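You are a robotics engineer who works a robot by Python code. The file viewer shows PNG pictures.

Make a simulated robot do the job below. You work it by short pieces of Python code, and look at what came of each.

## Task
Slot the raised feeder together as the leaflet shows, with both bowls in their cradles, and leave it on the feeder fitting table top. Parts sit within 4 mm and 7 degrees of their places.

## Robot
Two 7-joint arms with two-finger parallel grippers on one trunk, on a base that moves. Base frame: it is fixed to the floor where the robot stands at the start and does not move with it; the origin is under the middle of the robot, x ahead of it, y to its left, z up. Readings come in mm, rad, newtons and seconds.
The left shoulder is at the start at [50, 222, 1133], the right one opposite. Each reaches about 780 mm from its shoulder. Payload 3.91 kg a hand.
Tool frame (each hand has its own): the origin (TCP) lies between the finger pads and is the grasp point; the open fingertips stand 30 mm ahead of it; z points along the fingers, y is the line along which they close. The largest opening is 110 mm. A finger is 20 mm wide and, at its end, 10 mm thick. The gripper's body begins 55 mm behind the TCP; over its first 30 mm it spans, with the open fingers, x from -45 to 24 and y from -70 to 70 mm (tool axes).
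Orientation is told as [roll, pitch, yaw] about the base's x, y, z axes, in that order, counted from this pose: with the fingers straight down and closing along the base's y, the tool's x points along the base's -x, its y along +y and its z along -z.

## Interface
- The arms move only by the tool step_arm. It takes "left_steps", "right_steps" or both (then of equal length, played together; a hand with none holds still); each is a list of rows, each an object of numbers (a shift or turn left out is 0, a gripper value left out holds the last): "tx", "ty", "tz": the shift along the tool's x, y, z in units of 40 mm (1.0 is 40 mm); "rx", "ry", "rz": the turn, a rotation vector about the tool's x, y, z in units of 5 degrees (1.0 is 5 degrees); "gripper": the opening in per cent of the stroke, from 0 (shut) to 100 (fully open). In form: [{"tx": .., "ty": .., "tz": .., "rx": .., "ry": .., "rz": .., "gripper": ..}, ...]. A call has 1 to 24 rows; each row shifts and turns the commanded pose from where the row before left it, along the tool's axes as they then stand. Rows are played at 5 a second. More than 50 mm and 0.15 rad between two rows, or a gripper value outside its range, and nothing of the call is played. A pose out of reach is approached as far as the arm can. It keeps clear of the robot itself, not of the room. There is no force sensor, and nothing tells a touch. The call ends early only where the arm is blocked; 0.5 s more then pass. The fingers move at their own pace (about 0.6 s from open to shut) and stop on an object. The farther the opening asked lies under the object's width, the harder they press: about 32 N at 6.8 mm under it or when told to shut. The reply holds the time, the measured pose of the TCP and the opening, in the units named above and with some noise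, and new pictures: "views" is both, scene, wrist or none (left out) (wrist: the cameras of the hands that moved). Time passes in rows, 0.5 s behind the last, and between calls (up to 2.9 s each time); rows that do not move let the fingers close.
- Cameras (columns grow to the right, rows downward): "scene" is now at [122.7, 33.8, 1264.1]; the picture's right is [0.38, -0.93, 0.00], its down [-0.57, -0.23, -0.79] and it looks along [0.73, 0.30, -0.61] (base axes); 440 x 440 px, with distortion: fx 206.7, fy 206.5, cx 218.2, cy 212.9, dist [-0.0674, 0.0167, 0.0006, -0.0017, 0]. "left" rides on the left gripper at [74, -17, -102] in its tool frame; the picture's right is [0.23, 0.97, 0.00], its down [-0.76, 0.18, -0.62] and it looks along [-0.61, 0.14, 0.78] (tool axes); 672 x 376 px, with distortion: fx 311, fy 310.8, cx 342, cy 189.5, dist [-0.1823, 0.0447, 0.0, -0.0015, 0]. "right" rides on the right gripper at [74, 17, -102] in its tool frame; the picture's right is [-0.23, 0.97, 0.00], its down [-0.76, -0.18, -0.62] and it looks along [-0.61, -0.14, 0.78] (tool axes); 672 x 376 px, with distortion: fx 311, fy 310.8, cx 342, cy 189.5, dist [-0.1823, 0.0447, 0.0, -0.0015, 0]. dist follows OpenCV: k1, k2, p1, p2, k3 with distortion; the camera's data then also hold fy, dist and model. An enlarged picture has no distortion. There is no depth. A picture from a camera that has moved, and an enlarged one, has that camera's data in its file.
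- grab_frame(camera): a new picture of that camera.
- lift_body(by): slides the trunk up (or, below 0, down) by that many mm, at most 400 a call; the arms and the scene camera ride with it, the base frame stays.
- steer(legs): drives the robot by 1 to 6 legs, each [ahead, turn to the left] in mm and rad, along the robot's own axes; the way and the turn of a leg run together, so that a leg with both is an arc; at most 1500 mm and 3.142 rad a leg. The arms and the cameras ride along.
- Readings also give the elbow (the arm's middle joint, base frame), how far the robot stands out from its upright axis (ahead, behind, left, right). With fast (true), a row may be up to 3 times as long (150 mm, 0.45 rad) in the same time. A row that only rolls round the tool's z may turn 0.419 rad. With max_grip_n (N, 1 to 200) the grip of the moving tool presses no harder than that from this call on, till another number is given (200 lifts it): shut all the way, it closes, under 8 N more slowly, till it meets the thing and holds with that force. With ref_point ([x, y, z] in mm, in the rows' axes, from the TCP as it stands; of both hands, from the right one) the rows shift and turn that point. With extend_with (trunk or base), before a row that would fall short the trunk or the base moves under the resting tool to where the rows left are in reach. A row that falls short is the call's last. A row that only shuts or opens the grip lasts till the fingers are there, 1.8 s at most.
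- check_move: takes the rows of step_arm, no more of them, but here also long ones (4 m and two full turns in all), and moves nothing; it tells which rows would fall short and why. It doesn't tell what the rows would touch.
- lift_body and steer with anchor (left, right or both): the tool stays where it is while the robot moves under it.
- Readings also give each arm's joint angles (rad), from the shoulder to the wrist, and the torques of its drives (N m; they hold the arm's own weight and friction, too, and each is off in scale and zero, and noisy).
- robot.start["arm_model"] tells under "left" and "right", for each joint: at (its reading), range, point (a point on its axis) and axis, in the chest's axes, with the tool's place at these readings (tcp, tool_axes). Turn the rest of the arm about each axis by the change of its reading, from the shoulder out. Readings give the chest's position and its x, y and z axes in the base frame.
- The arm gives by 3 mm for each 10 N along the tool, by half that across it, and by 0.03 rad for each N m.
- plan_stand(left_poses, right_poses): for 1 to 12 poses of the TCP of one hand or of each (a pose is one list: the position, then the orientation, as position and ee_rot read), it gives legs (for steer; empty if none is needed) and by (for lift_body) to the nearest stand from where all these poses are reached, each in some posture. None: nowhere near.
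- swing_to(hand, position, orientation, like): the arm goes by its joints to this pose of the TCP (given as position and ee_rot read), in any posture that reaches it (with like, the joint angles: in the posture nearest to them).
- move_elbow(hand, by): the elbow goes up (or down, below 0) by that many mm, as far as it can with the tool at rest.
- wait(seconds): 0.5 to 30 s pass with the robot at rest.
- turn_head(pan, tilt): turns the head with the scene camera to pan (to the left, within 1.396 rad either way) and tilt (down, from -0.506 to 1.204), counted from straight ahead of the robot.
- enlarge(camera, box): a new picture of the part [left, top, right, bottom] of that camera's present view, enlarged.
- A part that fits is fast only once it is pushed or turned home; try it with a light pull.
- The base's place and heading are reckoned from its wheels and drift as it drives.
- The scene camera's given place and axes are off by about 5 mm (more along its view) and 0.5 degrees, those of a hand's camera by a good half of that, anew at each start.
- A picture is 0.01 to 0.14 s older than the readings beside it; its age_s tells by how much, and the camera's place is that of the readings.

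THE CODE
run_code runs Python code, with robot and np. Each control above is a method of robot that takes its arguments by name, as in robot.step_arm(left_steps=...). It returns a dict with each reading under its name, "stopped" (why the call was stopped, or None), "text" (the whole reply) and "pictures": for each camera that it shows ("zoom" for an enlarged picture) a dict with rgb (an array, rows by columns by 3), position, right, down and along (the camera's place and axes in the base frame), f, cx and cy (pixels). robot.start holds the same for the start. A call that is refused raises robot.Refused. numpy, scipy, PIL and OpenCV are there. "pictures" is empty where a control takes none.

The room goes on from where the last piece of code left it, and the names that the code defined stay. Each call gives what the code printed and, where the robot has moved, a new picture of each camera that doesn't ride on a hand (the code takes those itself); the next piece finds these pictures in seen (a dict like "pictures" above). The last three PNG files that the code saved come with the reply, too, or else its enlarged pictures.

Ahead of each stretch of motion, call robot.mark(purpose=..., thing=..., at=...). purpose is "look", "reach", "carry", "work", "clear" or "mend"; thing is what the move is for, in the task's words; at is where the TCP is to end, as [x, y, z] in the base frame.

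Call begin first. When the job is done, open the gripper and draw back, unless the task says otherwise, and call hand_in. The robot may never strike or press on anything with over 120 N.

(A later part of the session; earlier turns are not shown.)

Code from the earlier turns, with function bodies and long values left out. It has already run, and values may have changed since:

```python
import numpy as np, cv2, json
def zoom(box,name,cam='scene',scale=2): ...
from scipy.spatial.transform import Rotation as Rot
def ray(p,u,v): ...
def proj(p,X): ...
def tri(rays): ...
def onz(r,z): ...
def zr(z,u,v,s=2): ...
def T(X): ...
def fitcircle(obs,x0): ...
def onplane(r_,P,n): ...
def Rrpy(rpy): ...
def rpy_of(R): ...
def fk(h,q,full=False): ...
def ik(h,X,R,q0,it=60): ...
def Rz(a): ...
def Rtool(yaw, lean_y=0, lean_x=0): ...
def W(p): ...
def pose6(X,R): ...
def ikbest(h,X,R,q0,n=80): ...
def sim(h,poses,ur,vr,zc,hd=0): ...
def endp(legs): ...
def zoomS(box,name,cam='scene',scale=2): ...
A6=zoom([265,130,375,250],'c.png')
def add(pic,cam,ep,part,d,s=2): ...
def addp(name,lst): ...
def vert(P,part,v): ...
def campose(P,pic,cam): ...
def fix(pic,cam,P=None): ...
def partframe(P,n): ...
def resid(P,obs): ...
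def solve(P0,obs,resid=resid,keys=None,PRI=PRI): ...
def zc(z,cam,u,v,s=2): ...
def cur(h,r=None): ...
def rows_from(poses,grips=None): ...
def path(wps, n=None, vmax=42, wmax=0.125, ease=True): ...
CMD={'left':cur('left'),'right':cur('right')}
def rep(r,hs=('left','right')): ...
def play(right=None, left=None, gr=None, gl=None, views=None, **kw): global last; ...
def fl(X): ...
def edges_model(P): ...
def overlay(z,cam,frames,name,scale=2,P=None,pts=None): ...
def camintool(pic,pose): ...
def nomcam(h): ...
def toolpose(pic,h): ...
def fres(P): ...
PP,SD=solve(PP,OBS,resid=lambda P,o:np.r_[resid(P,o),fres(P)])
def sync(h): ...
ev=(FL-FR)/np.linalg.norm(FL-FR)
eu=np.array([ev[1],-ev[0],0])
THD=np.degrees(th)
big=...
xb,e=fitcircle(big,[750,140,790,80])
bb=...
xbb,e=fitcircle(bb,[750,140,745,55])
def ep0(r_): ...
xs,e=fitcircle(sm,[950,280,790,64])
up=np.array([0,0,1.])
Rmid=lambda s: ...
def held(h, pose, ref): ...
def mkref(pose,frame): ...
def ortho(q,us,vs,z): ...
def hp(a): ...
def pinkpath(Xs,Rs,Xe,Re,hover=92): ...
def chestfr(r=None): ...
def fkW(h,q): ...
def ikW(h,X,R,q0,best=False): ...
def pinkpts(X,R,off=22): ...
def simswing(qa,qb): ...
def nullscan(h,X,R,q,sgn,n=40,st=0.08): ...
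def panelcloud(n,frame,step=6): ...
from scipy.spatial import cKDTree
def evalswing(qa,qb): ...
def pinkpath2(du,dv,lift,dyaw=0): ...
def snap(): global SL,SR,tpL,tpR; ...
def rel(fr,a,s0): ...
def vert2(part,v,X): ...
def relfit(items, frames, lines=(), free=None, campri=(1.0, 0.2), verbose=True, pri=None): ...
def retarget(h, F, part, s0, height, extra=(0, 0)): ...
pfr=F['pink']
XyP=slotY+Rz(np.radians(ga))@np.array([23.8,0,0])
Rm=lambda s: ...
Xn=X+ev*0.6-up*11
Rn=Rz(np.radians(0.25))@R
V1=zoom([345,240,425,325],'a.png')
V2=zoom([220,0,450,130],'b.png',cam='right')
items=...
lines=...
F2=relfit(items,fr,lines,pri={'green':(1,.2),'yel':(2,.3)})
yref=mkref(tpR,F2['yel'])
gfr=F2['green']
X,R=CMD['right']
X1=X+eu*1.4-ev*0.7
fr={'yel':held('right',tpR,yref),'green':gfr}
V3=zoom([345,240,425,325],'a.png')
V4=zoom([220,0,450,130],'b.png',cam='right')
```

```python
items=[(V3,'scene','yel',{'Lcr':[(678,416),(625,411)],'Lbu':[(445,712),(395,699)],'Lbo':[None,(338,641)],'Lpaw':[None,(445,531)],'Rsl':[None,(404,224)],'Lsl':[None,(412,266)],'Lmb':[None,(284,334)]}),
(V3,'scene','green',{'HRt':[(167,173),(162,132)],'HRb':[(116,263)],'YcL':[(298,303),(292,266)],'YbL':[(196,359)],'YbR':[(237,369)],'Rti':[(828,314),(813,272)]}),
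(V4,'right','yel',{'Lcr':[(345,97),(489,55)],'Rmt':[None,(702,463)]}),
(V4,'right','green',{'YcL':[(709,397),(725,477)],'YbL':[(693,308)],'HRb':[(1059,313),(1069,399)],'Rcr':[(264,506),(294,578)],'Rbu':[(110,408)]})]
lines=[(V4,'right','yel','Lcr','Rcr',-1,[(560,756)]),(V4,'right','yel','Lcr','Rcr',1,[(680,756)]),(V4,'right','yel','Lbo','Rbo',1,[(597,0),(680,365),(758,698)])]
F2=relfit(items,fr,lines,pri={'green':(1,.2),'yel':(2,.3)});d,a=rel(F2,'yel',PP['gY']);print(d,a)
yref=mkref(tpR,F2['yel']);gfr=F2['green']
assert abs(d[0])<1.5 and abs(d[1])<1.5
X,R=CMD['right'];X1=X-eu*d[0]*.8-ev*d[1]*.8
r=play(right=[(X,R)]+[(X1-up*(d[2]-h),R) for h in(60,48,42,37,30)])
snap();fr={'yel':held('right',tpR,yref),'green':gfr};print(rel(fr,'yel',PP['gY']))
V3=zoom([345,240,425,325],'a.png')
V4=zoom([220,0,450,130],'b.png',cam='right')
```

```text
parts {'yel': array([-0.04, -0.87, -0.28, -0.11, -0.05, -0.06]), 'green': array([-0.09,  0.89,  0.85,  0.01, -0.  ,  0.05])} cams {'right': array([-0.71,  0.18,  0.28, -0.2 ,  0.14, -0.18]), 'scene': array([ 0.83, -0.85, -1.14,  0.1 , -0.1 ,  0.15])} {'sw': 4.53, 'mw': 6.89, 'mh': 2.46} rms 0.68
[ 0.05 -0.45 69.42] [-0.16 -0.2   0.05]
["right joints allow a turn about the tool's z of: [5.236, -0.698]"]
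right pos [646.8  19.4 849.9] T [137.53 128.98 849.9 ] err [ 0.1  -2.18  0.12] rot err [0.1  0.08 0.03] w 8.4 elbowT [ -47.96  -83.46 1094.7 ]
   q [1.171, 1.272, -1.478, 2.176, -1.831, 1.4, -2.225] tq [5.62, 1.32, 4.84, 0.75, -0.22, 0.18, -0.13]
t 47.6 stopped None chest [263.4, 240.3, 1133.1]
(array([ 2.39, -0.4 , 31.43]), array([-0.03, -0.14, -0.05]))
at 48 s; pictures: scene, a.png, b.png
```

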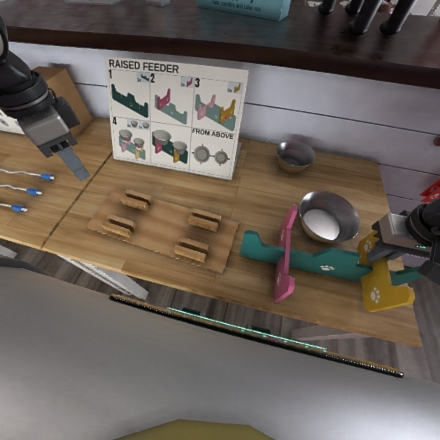

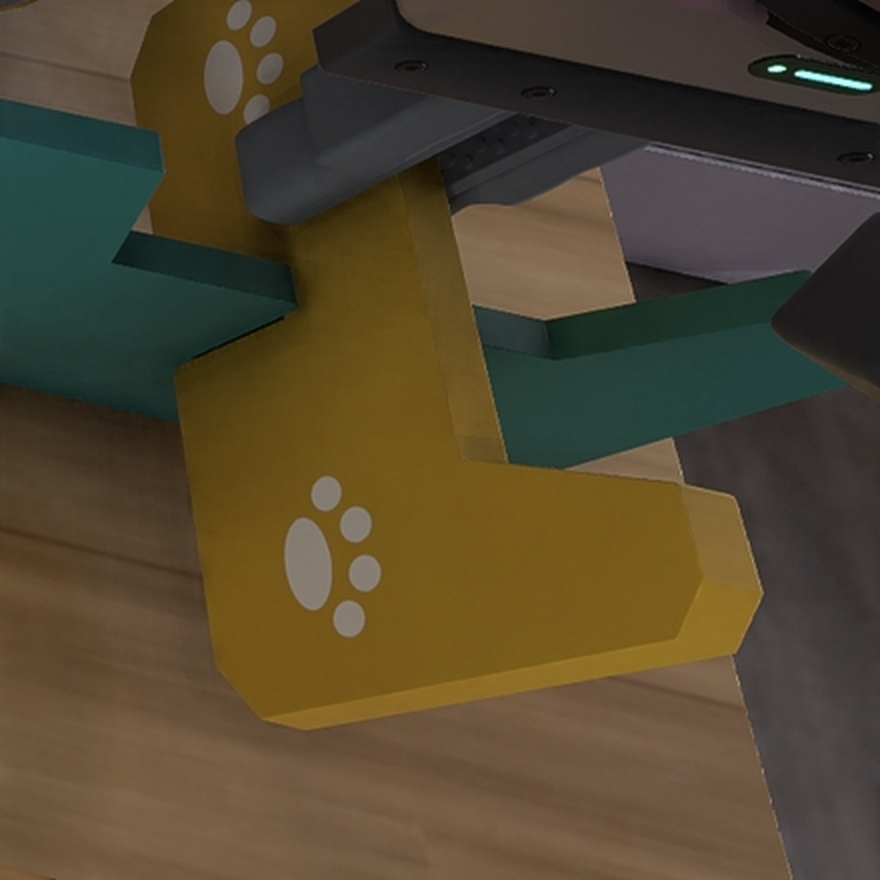

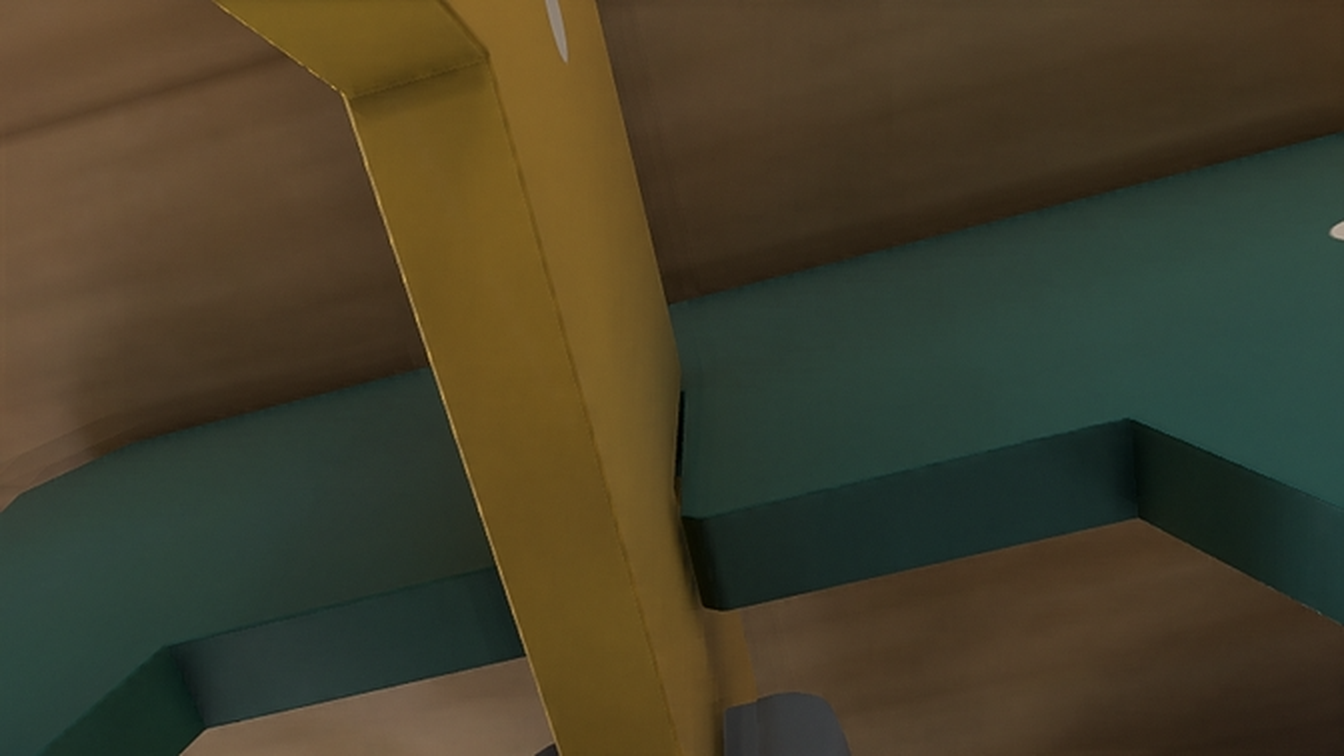

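```python
X,R=CMD['right'];print(X[2])
zt=740+79.2-3.2
r=play(right=[(X,R)]+[(np.r_[X[:2],z],R) for z in(X[2]-10,X[2]-20,zt+6,zt+2.5,zt)])
snap();fr={'yel':held('right',tpR,yref),'green':gfr};print(rel(fr,'yel',PP['gY']))
V3=zoom([325,235,425,335],'a.png')
V4=zoom([220,0,480,200],'b.png',cam='right')
```

```text
849.7763686378038
["right joints allow a turn about the tool's z of: [5.236, -0.698]"]
right pos [647.2  21.3 819. ] T [138.28 130.77 819.  ] err [ 0.5  -0.28  3.  ] rot err [ 0.07 -0.05  0.03] w 8.4 elbowT [ -45.09  -80.14 1079.9 ]
   q [1.107, 1.243, -1.513, 2.131, -1.906, 1.332, -2.222] tq [4.4, 0.98, 3.52, 0.38, -0.06, -0.18, -0.12]
t 48.7 stopped None chest [263.1, 240.4, 1133.3]
(array([ 2.2 , -1.56,  0.57]), array([-0.21, -0.22, -0.13]))
at 49 s; pictures: scene, a.png, b.png
```

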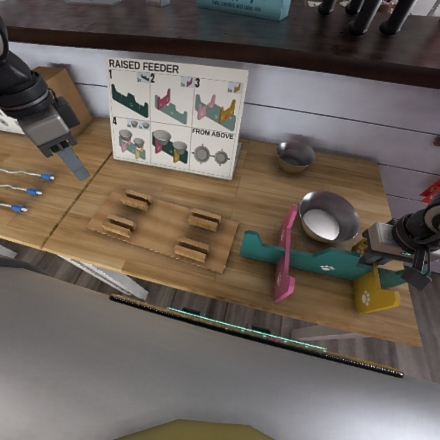

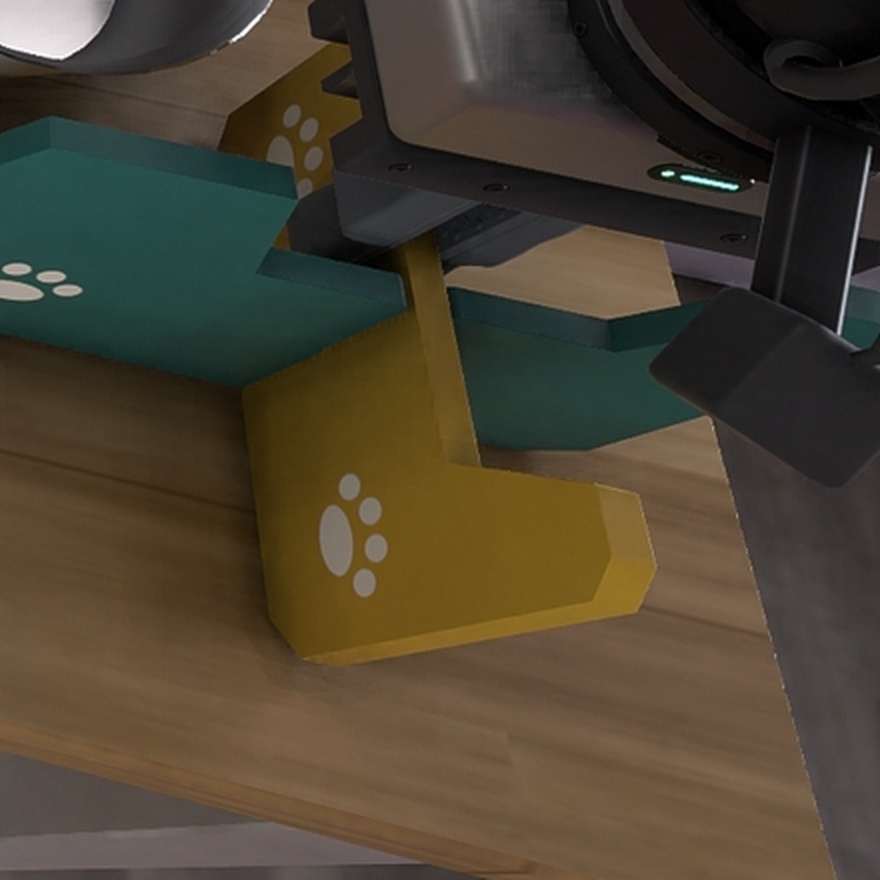

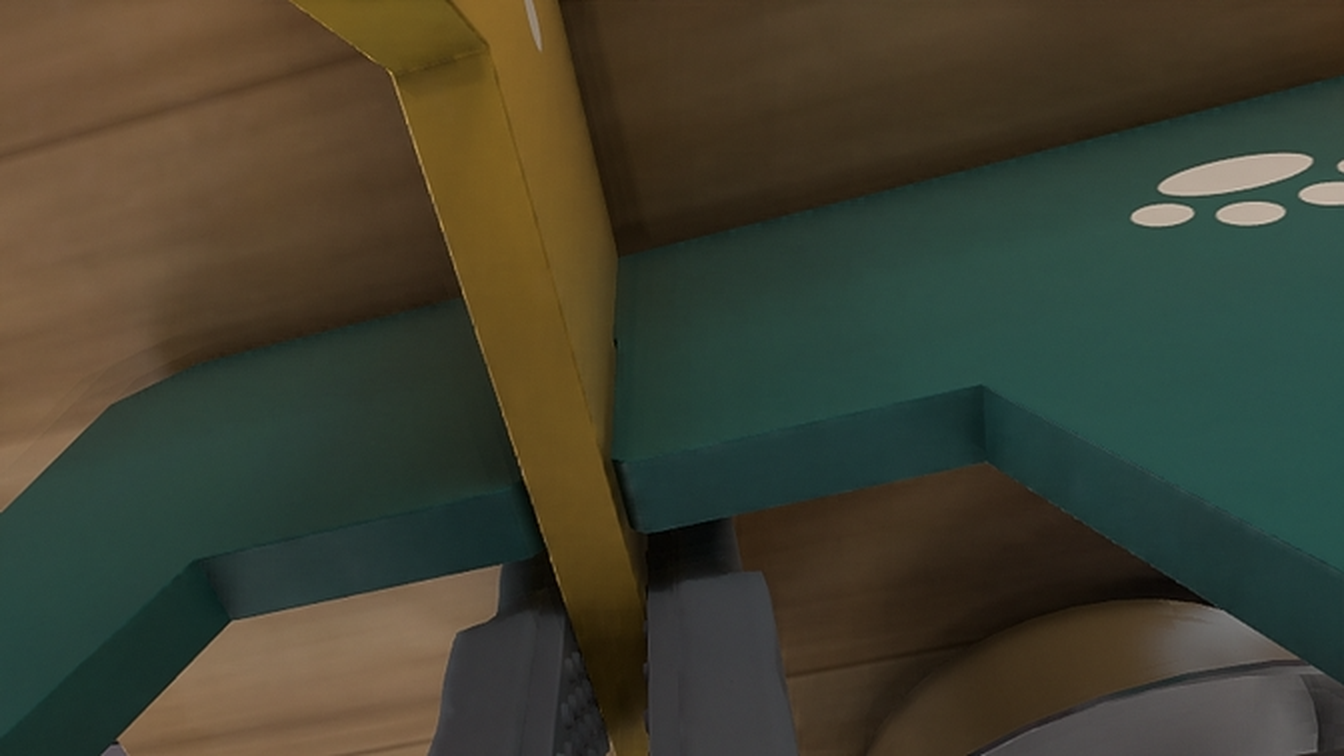

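```python
items=[(V3,'scene','yel',{'Lcr':[(481,467),(445,461)],'Lbu':[(340,667),(302,658)],'Lbo':[None,(269,612)],'Lpaw':[None,(336,540)],'Lti':[(640,494),(597,484)],'Lto':[(657,570),(612,557)],'Lch':[(637,612),(593,601)],'Lmb':[None,(242,394)]}),
(V3,'scene','green',{'HRt':[(298,200),(294,167)],'HRb':[(256,273)],'YcL':[(404,306),(400,275)],'HLt':[(50,147),(50,116)],'Rcr':[(615,352),(609,320)],'Rbu':[(588,450)]}),
(V4,'right','yel',{'Lcr':[(391,72),(489,46)]}),
(V4,'right','green',{'YcL':[(631,461),(646,533)],'HRb':[(982,385),(988,463)],'Rcr':[(193,561),(232,620)],'Rbu':[(110,406)],'paw':[(1235,174)]})]
lines=[(V4,'right','yel','Lcr','Rcr',-1,[(554,566)]),(V4,'right','yel','Lcr','Rcr',1,[(588,423)]),(V4,'right','yel','Lbo','Rbo',1,[(558,0),(616,250)])]
F2=relfit(items,fr,lines,pri={'green':(2,.4),'yel':(2,.4)});d,a=rel(F2,'yel',PP['gY']);print(d,a)
print(T(F2['green'][0]),T(F2['yel'][0]))
```

```text
parts {'yel': array([-0.39,  0.67, -0.01,  0.2 , -0.05,  0.08]), 'green': array([ 1.52, -0.59, -0.52, -0.16, -0.22,  0.17])} cams {'right': array([-1.21,  0.22,  0.61,  0.03,  0.09, -0.11]), 'scene': array([ 0.84, -0.24, -0.46, -0.01, -0.1 ,  0.18])} {'sw': 4.55, 'mw': 6.82, 'mh': 2.2} rms 0.77
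   ('scene', 'yel', 'Lbu', -1, array([-2.85, -0.57]))
[0.3  0.03 0.77] [ 0.18 -0.12 -0.21]
[115.13 217.88 741.4 ] [115.95 130.84 742.44]
at 49 s; pictures: none, as the robot has not moved
```

```python
gfr=F2['green'];yfr=F2['yel']
def rimpose(c,rr,zr_,phi,sgn,tilt,depth):
    # phi in table axes; sgn=+1: outward is tool +y
    a=np.radians(THD+phi);o=np.array([np.cos(a),np.sin(a),0]);t=np.radians(tilt)
    z=-(o*np.sin(t)+up*np.cos(t));y=sgn*(o*np.cos(t)-up*np.sin(t));x=np.cross(y,z)
    return np.array([c[0],c[1],zr_])+o*rr+z*depth,np.array([x,y,z]).T
Xb,Rb=rimpose(xb,xb[3]-0.5,795,45,1,23,2);print(T(Xb),np.degrees(rpy_of(Rb)))
X,R=CMD['right'];rv=Rot.from_matrix(Rb@R.T).as_rotvec();Rm=lambda s:Rot.from_rotvec(rv*s).as_matrix()@R
Xbp=Xb-Rb[:,2]*52
P5a=[(X,R),(X+up*3,R),(X+up*3,R),(X+up*20,R),(X+up*55,R)]
P5b=path([(X+up*55,R),(X+up*100+eu*15+ev*8,Rm(.05)),(W([230,195,918]),Rm(.5)),(W([310,265,885]),Rm(.92)),(Xbp,Rb)],vmax=40,ease=False)
P5b=P5b[:-1]+[(P5b[-2][0]*.3+P5b[-1][0]*.7,Rb),P5b[-1]]
cP=gfr[0]+gfr[1]@np.array([0,PP['gP'],0])
Xbq,Rbq=rimpose(cP,xb[3]-0.5,795+80,45,1,23,2)
P6=path([(Xb,Rb),(Xb+up*140,Rb),(Xbq+up*60,Rbq),(Xbq,Rbq)],n=5,ease=False)
print(len(P5a+P5b[1:]),robot.check_move(right_steps=rows_from(P5a+P5b[1:]+P6))['text'])
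```

```text
[307.83 266.33 793.16] [-23.     0.   -34.29]
15 every row is in reach
at 49 s; pictures: scene
```

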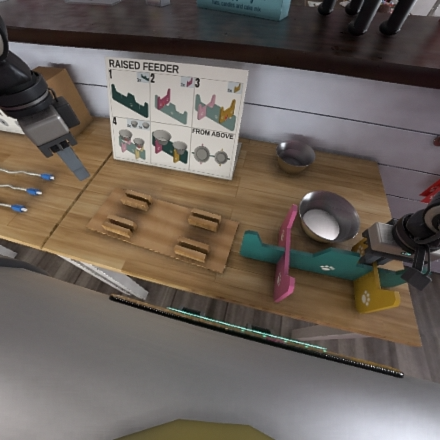

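```python
def boxd(p,lo_,hi_): return np.linalg.norm(np.maximum(np.maximum(np.array(lo_)-p,p-np.array(hi_)),0),axis=1)
def handclear(pose,cloud,w=33,h='right'):
    p=(cloud-pose[0])@pose[1];sg=1 if h=='right' else -1
    d=dict(f=np.minimum(boxd(p,[-10,w/2,-55],[10,w/2+15,30]),boxd(p,[-10,-w/2-15,-55],[10,-w/2,30])).min(),
      b=boxd(p,[-26,-70,-125],[26,70,-55]).min(),m=boxd(p,[-56,-28,-130],[-24,28,-55]).min(),c=(np.linalg.norm(p-[82,19*sg,-112],axis=1)-36).min())
    return {k:round(float(v)) for k,v in d.items()}
def cloud3(frames): return np.vstack([panelcloud(n,(f[0]+f[1][:,0]*s*4.2,f[1]),4) for n,f in frames.items() for s in(-1,1)])
FEED={'green':gfr,'pink':pfr,'yel':yfr};cl=cloud3(FEED)
for p in P5a+P5b[1:]+[(Xb,Rb),(Xb+up*70,Rb),(Xb+up*140,Rb),(Xbq,Rbq)]: print(T(p[0]).round(),handclear(p,cl))
```

```text
[138. 131. 816.] {'f': 8, 'b': 5, 'm': 4, 'c': 27}
[138. 131. 819.] {'f': 8, 'b': 8, 'm': 7, 'c': 30}
[138. 131. 819.] {'f': 8, 'b': 8, 'm': 7, 'c': 30}
[138. 131. 836.] {'f': 8, 'b': 25, 'm': 24, 'c': 47}
[138. 131. 871.] {'f': 19, 'b': 60, 'm': 59, 'c': 81}
[149. 137. 913.] {'f': 23, 'b': 101, 'm': 100, 'c': 125}
[166. 147. 917.] {'f': 21, 'b': 105, 'm': 105, 'c': 129}
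[189. 164. 918.] {'f': 23, 'b': 108, 'm': 109, 'c': 128}
[215. 183. 918.] {'f': 32, 'b': 111, 'm': 120, 'c': 130}
[240. 203. 917.] {'f': 54, 'b': 109, 'm': 136, 'c': 131}
[269. 227. 910.] {'f': 84, 'b': 118, 'm': 157, 'c': 117}
[297. 251. 897.] {'f': 98, 'b': 125, 'm': 162, 'c': 113}
[313. 269. 879.] {'f': 98, 'b': 121, 'm': 159, 'c': 114}
[320. 277. 852.] {'f': 96, 'b': 106, 'm': 148, 'c': 106}
[322. 281. 841.] {'f': 95, 'b': 100, 'm': 145, 'c': 102}
[308. 266. 793.] {'f': 95, 'b': 79, 'm': 132, 'c': 62}
[308. 266. 863.] {'f': 95, 'b': 108, 'm': 148, 'c': 101}
[308. 266. 933.] {'f': 110, 'b': 157, 'm': 189, 'c': 156}
[169. 375. 873.] {'f': 33, 'b': 75, 'm': 67, 'c': 91}
at 49 s; pictures: none, as the robot has not moved
```

```python
robot.mark(purpose='clear',thing='yellow cross panel of the raised feeder',at=fl(P5a[-1][0]))
r=play(right=P5a,gr=[None,30,30,None,None])
robot.mark(purpose='reach',thing='big bowl',at=fl(Xb))
r=play(right=P5b)
snap()
def circ(c,r_,z,n=36): return np.array([[c[0]+r_*np.cos(a),c[1]+r_*np.sin(a),z] for a in np.linspace(0,2*np.pi,n,endpoint=False)])
overlay(SR,'right',FEED,'r.png',pts=np.vstack([circ(xb,xb[3],xb[2]),circ(xbb,xbb[3],xbb[2])]))
W1=zoom([230,180,440,330],'a.png');overlay(W1,'scene',FEED,'a.png',pts=circ(xb,xb[3],xb[2]))
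```

```text
["right joints allow a turn about the tool's z of: [5.236, -0.698]"]
right pos [647.   20.3 872.7] T [137.9  129.82 872.7 ] err [ 0.3  -1.28  1.7 ] rot err [ 0.09 -0.16  0.03] w 33.5 elbowT [ -49.94  -84.82 1097.  ]
   q [1.199, 1.285, -1.429, 2.201, -1.784, 1.459, -2.225] tq [5.34, 1.05, 4.63, 0.52, 0.02, 0.03, -0.1]
t 50.1 stopped None chest [263.5, 240.2, 1133.1]
["right joints allow a turn about the tool's z of: [4.712, -1.222]"]
right pos [799.8 203.5 840.8] T [322.07 281.45 840.8 ] err [-0.27  0.72 -0.23] rot err [-0.2   0.07 -0.14] w 33.5 elbowT [ 145.82  172.8  1080.9 ]
   q [1.395, 0.145, -1.674, 0.817, -1.653, 1.761, -1.667] tq [11.88, -0.41, 3.62, 0.17, -0.08, 0.36, -0.06]
t 52.5 stopped None chest [263.5, 240.3, 1132.7]
at 52 s; pictures: scene, r.png, a.png
```

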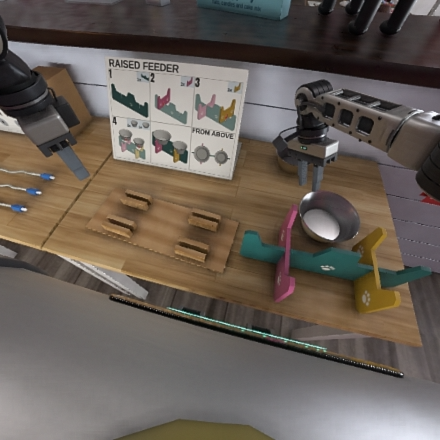

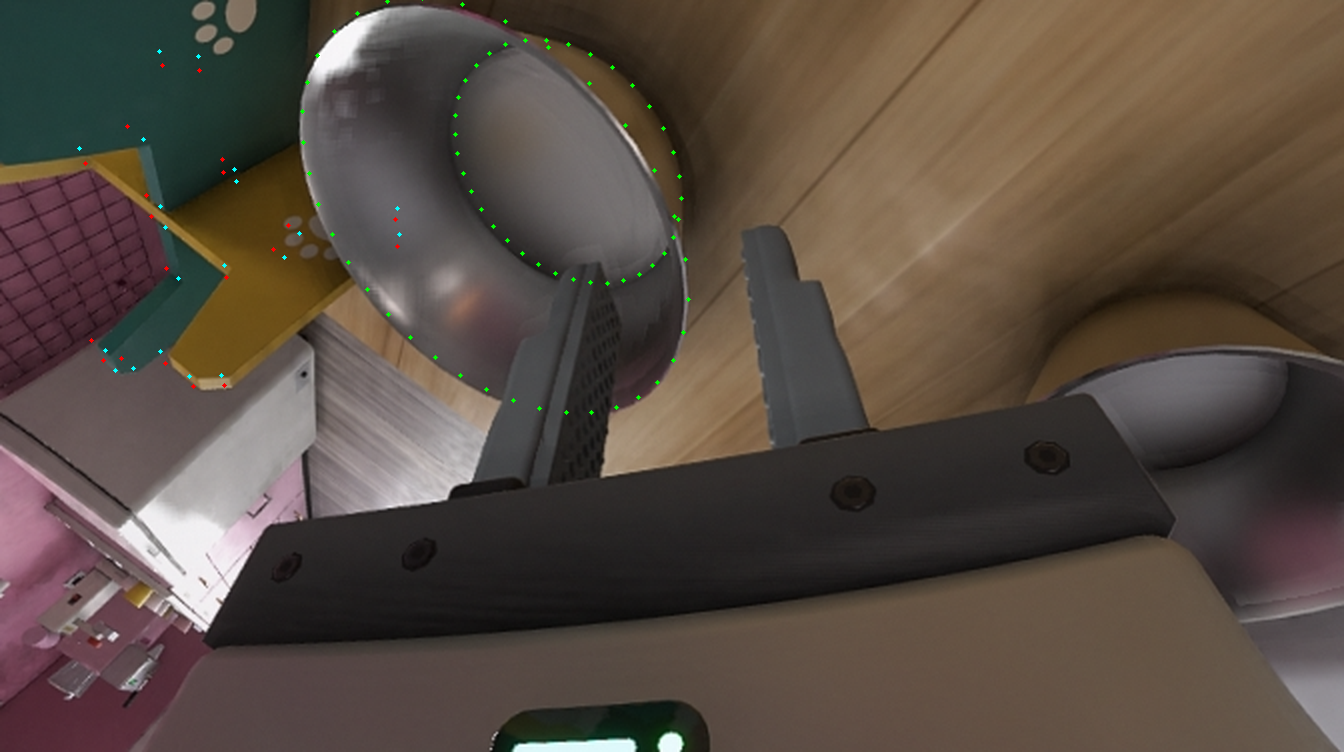

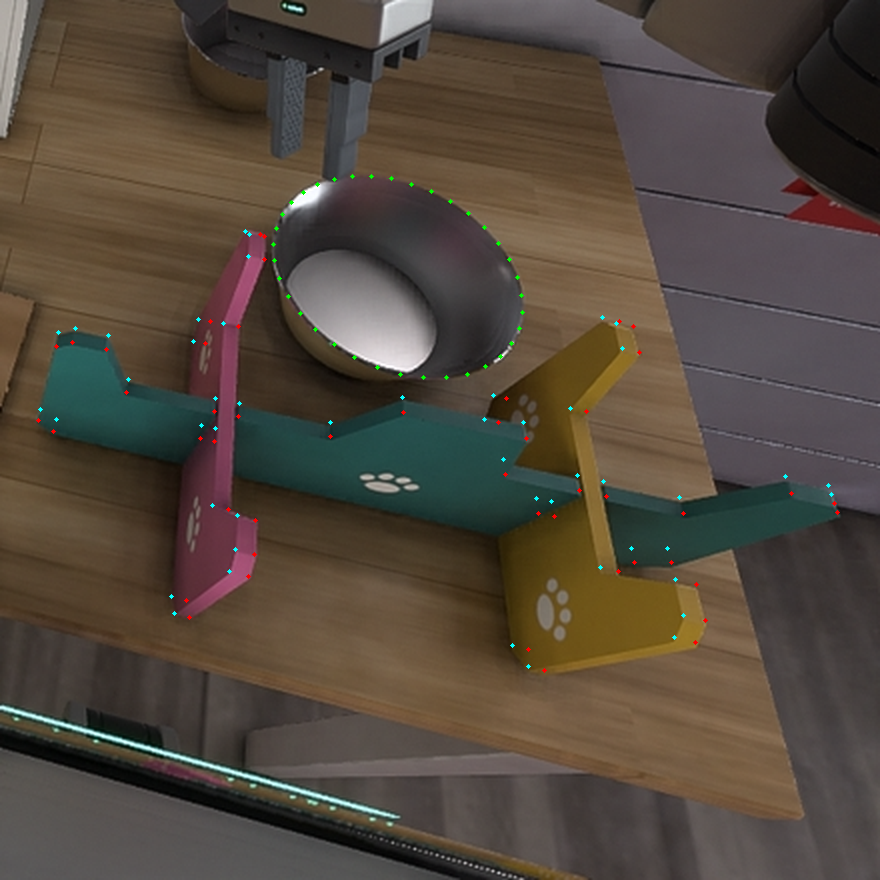

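```python
W2=zoom([120,0,400,215],'a.png',cam='right')
W3=zoom([490,130,672,320],'b.png',cam='right')
```

```text
at 52 s; pictures: a.png, b.png
```

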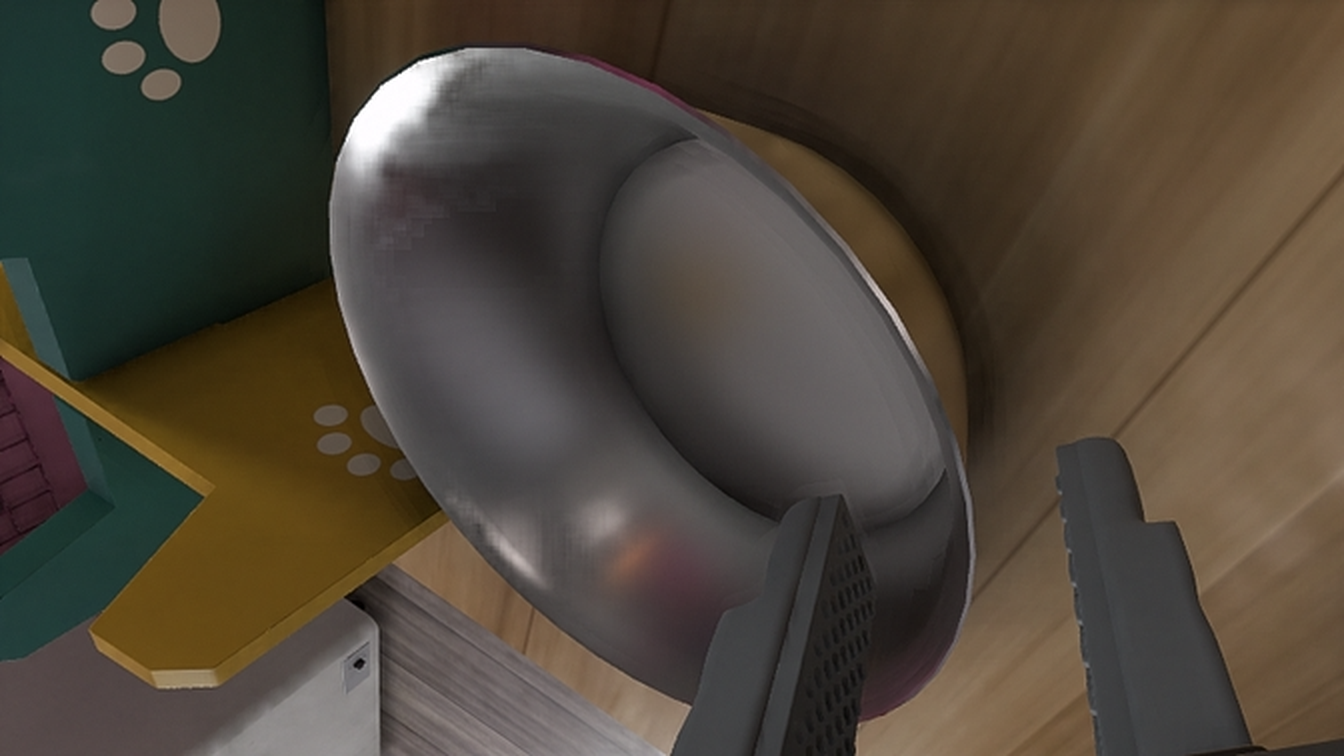

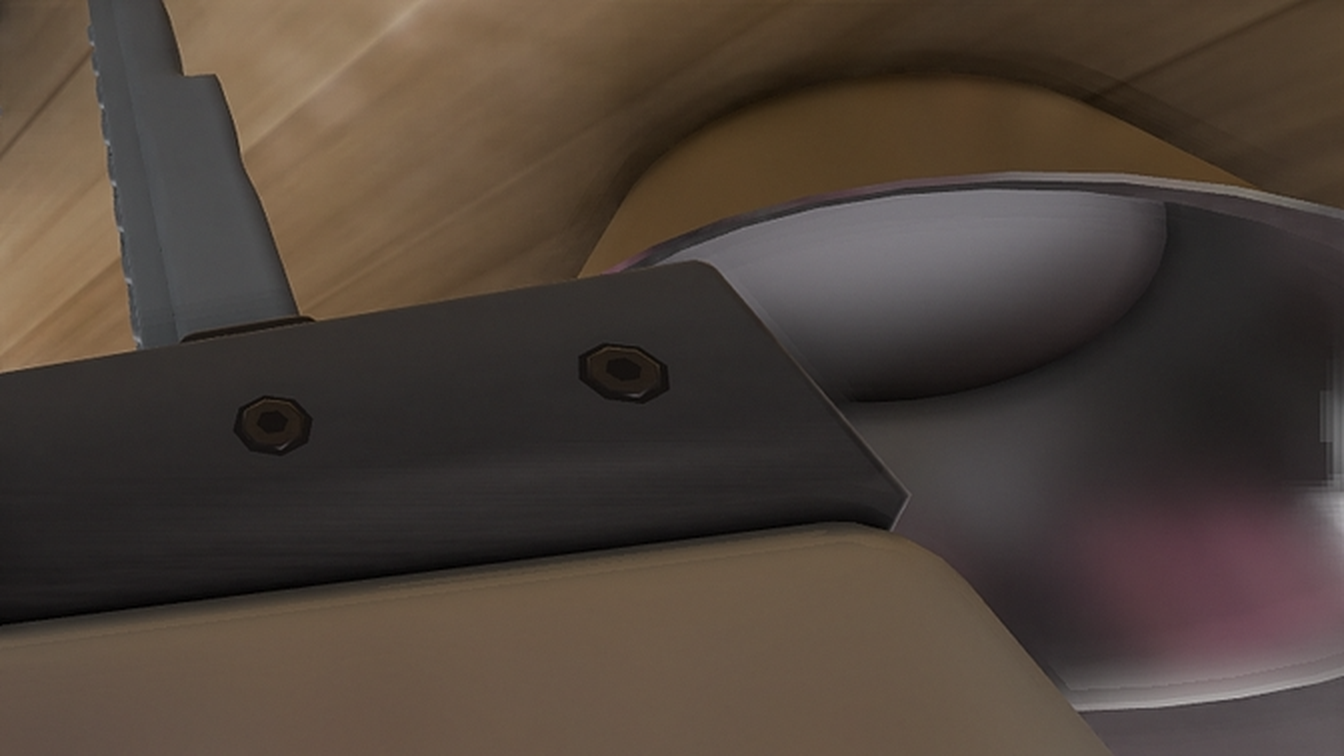

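```python
big2=[zc(W2,'right',*p) for p in [(329,215),(345,135),(400,72),(480,44),(580,56),(690,106),(800,190),(900,315),(960,440),(975,540),(962,630),(925,685),(680,700),(560,630),(445,512),(370,395),(338,300)]]
xb2,e=fitcircle(big+big2*2,xb);print('big rim',xb2,e,T(xb2[:3]))
print(fitcircle(big2,xb))
bb2=[zc(W2,'right',*p) for p in [(690,139),(630,175),(600,260),(620,360),(690,460),(770,518),(900,518),(940,478)]]
xbb2,e=fitcircle(bb+bb2,xbb);print('big floor',xbb2,e)
foot=np.array([onz(zc(W2,'right',*p),740) for p in [(800,143),(870,192),(930,268),(962,350),(967,420)]]);print('foot r',np.hypot(*(foot[:,:2]-xb2[:2]).T))
sm1=[zc(A6,'scene',*p) for p in [(110,165),(135,115),(220,89),(320,115),(380,165),(394,210),(368,255),(280,278),(190,258),(130,214)]]
sm2=[zc(W3,'right',*p) for p in [(620,266),(700,224),(850,186),(1000,171),(1150,173),(1340,206),(1090,712),(1220,704),(1340,681)]]
xs2,e=fitcircle(sm1+sm2,xs);print('small rim',xs2,e,T(xs2[:3]))
foot=np.array([onz(zc(W3,'right',*p),740) for p in [(650,165),(740,108),(850,80),(960,73),(1050,90)]]);print('foot r',np.hypot(*(foot[:,:2]-xs2[:2]).T))
fl_=np.array([onz(zc(W3,'right',*p),741.5) for p in [(1166,225),(1130,300),(1020,372),(900,400)]]+[onz(zc(A6,'scene',*p),741.5) for p in [(160,217),(210,211),(270,233),(296,265)]]);print('floor r',np.hypot(*(fl_[:,:2]-xs2[:2]).T))
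```

```text
big rim [745.27 121.58 795.98  78.79] 3.238407493064855 [253.27 211.08 795.98]
(array([774.18, 294.53, 931.23,   0.  ]), np.float64(1.6774208199527279e-06))
big floor [745.13 122.02 741.24  51.93] 1.9679206019973137
foot r [53.48 53.56 53.84 54.07 54.44]
small rim [942.85 256.87 795.64  62.91] 2.813277780101835 [472.54 307.32 795.64]
foot r [42.04 41.66 40.87 41.22 41.03]
floor r [39.32 38.97 39.74 40.74 39.61 38.93 39.53 40.02]
at 52 s; pictures: none, as the robot has not moved
```

```python
Xb,Rb=rimpose(xb2,76.6,796,45,1,22.5,2)
X,R=CMD['right']
robot.mark(purpose='reach',thing='big bowl',at=fl(Xb))
P=path([(X,R),(Xb,Rb)],n=3);P=P+[P[-1],P[-1]]
r=play(right=P,gr=[None,None,None,22,None,0])
snap()
bfr=(np.array([xb2[0],xb2[1],740.]),np.eye(3));bref=mkref(tpR,bfr)
def bowlpts(fr_,rr,rf,h=56):
    return np.vstack([fr_[0]+circ([0,0],rr,h)@fr_[1].T,fr_[0]+circ([0,0],rf,1.5)@fr_[1].T])
overlay(SR,'right',FEED,'r.png',pts=bowlpts(bfr,78.8,52))
W4=zoom([270,150,380,260],'a.png');overlay(W4,'scene',FEED,'a.png',pts=bowlpts(bfr,78.8,52))
```

```text
["right joints allow a turn about the tool's z of: [4.712, -1.222]"]
right pos [787.5 182.6 796.8] T [306.1 263.2 796.8] err [-0.5  -1.63  2.65] rot err [-0.25  0.17 -0.37] w 4.4 elbowT [ 136.86  148.54 1055.9 ]
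   q [1.319, 0.216, -1.698, 0.904, -1.684, 1.674, -1.632] tq [11.18, -0.92, 3.73, -0.36, 0.02, 0.14, -0.22]
t 53.9 stopped None chest [263.4, 240.3, 1132.8]
at 54 s; pictures: scene, r.png, a.png
```

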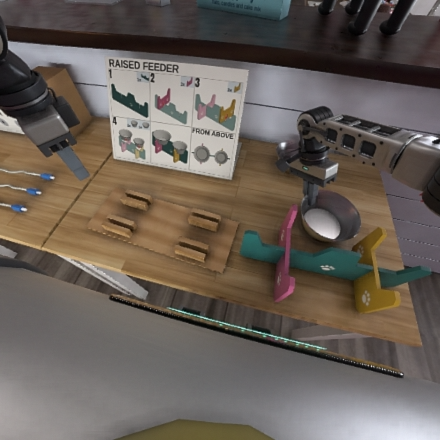

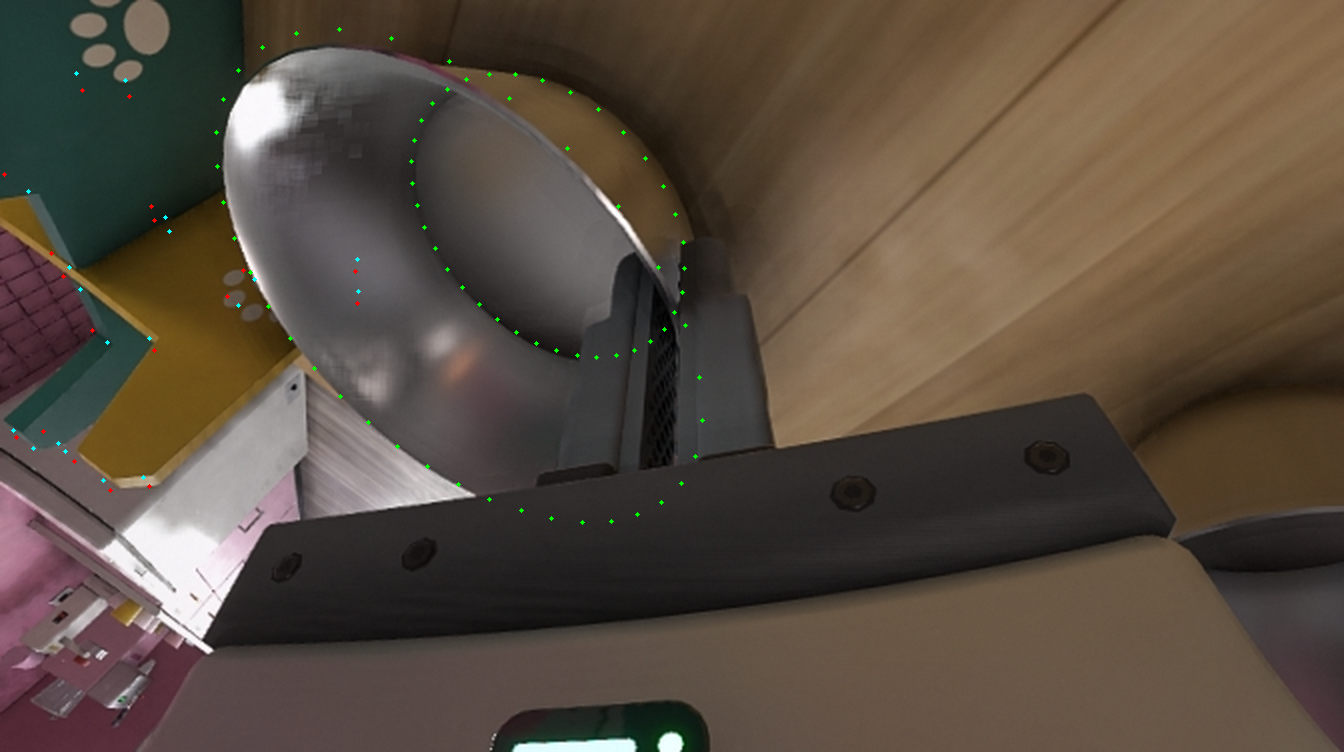

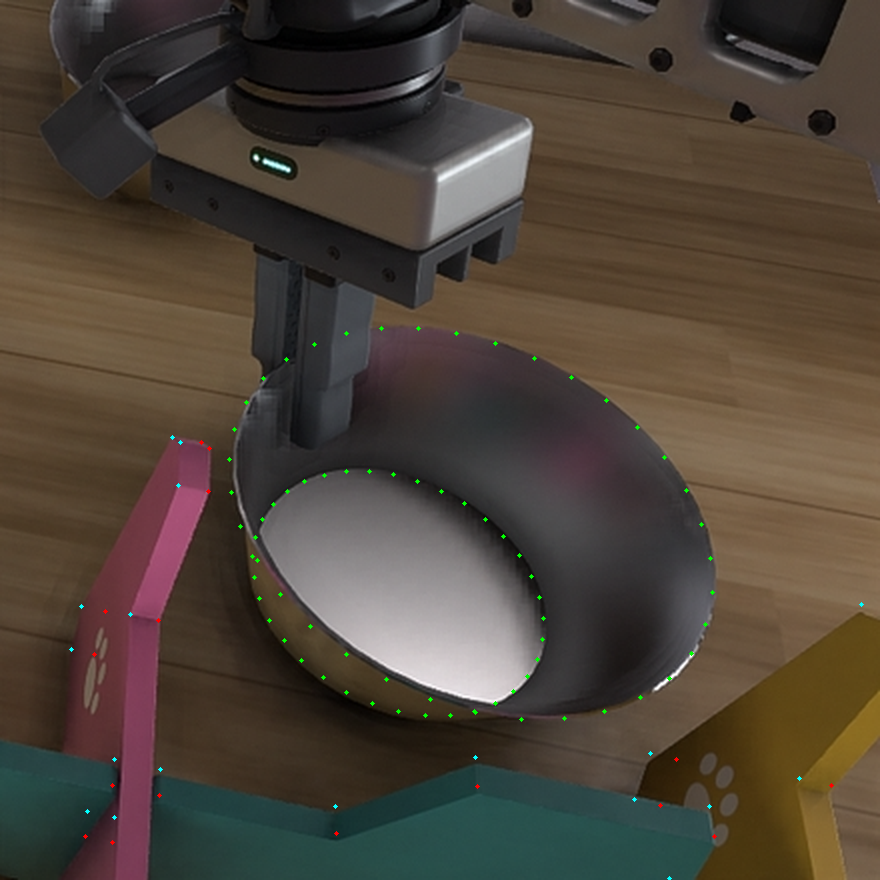

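```python
def bowlcloud(fr_,rf,rr,h=56):
    return np.vstack([fr_[0]+circ([0,0],rf+(rr-rf)*s,h*s,72)@fr_[1].T for s in np.linspace(0,1,8)]+[fr_[0]+circ([0,0],rf*s,0,48)@fr_[1].T for s in(.2,.4,.6,.8)])
X,R=CMD['right']
cP=gfr[0]+gfr[1]@np.array([0,PP['gP'],0]);cP[2]=820
d=cP-bfr[0];dh=d*[1,1,0];XbP=X+d
P6=[(X,R),(X+up*10,R)]+path([(X+up*10,R),(X+up*90,R),(X+up*146+dh*.1,R),(X+up*158+dh*.5,R),(X+up*146+dh*.92,R),(XbP+up*28,R)],vmax=36)[2:]
tree=cKDTree(cl)
fine=[(a[0]*(1-s)+b[0]*s,b[1]) for a,b in zip(P6[:-1],P6[1:]) for s in(.5,1)]
print(len(P6),[round(tree.query(bowlcloud((bfr[0]+p[0]-X,np.eye(3)),53.7,78.8))[0].min()) for p in fine])
print(robot.check_move(right_steps=rows_from(P6))['text'])
robot.mark(purpose='carry',thing='big bowl into the pink cradle',at=fl(XbP))
r=play(right=P6)
snap();bnow=held('right',tpR,bref)
overlay(SR,'right',FEED,'r.png',pts=bowlpts(bnow,78.8,52))
X1_=zoom([225,175,365,315],'a.png');overlay(X1_,'scene',FEED,'a2.png',pts=bowlpts(bnow,78.8,52))
```

```text
12 [15, 15, 15, 15, 20, 26, 34, 41, 46, 50, 42, 37, 33, 34, 32, 30, 27, 24, 17, 16, 14, 11]
every row is in reach
["right joints allow a turn about the tool's z of: [4.363, -1.92]"]
right pos [630.  266.7 900.9] T [166.97 375.09 900.9 ] err [-1.34  0.81 -1.25] rot err [ 0.02 -0.15 -0.14] w 3.9 elbowT [ 147.41  157.54 1147.1 ]
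   q [1.644, 0.199, -1.84, 1.604, -1.288, 1.641, -0.988] tq [9.71, -0.12, 5.39, -1.04, 0.45, 0.42, -0.12]
t 56.5 stopped None chest [263.9, 240.1, 1133.3]
at 56 s; pictures: scene, r.png, a.png, a2.png
```

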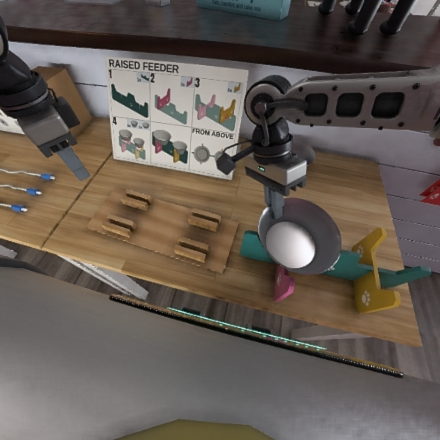

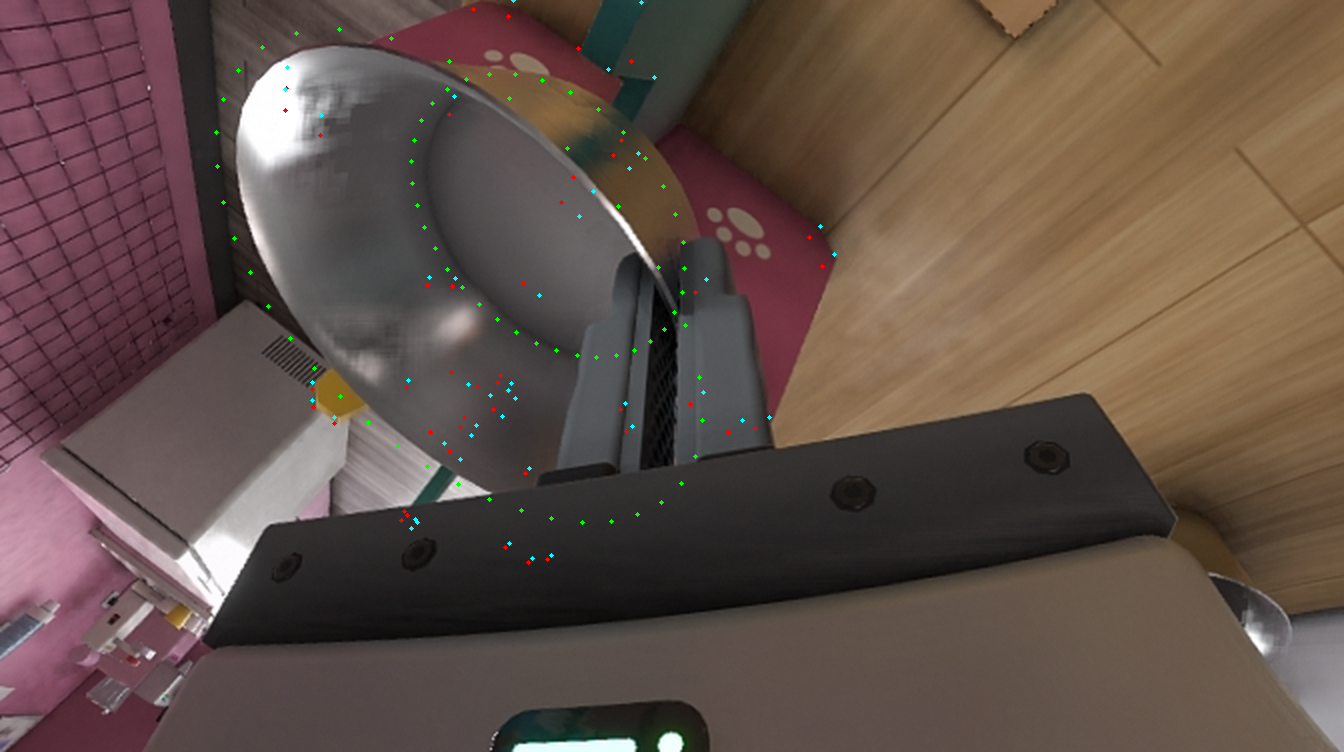

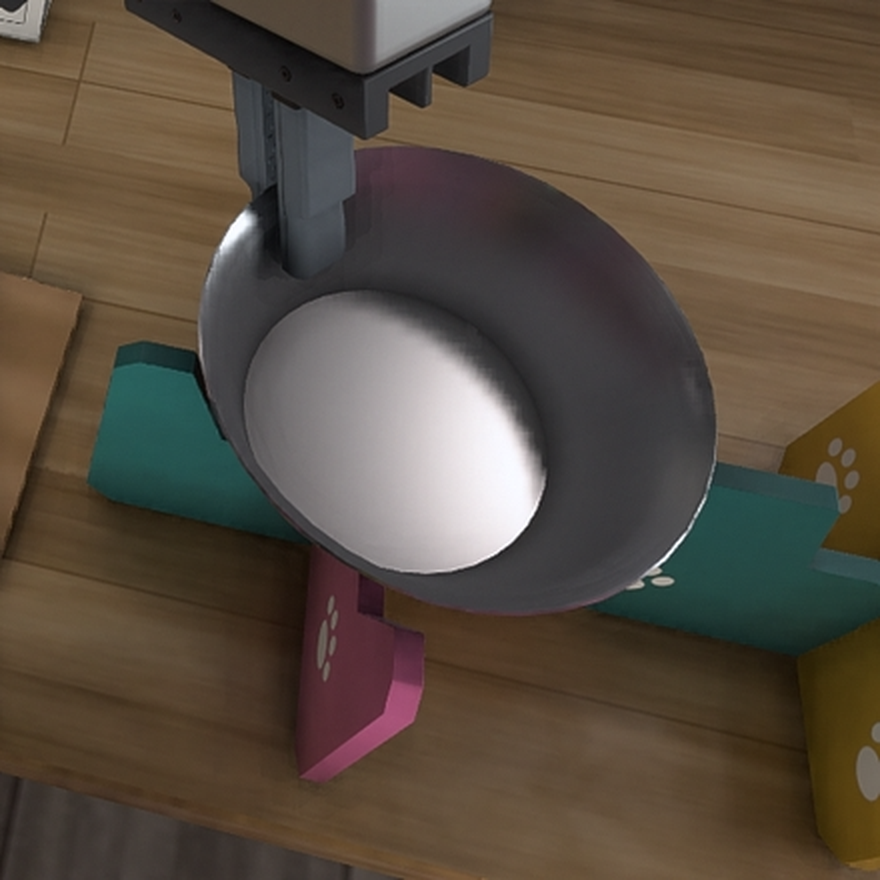

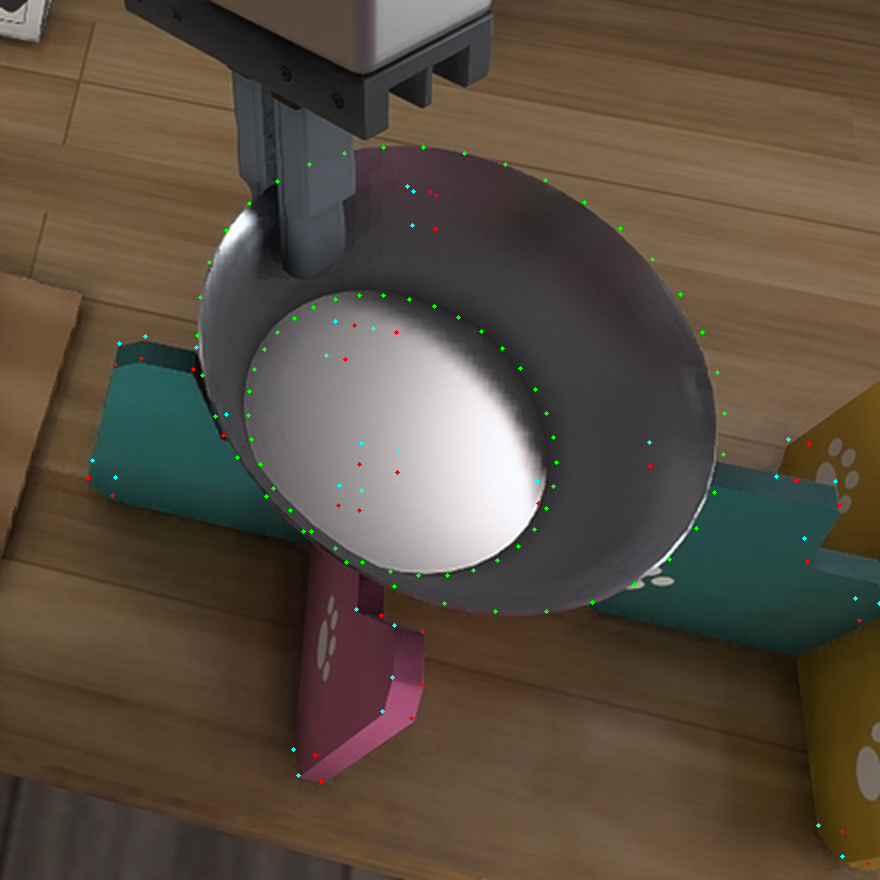

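```python
X2_=zoom([100,0,420,255],'b.png',cam='right')
```

```text
at 56 s; pictures: b.png
```

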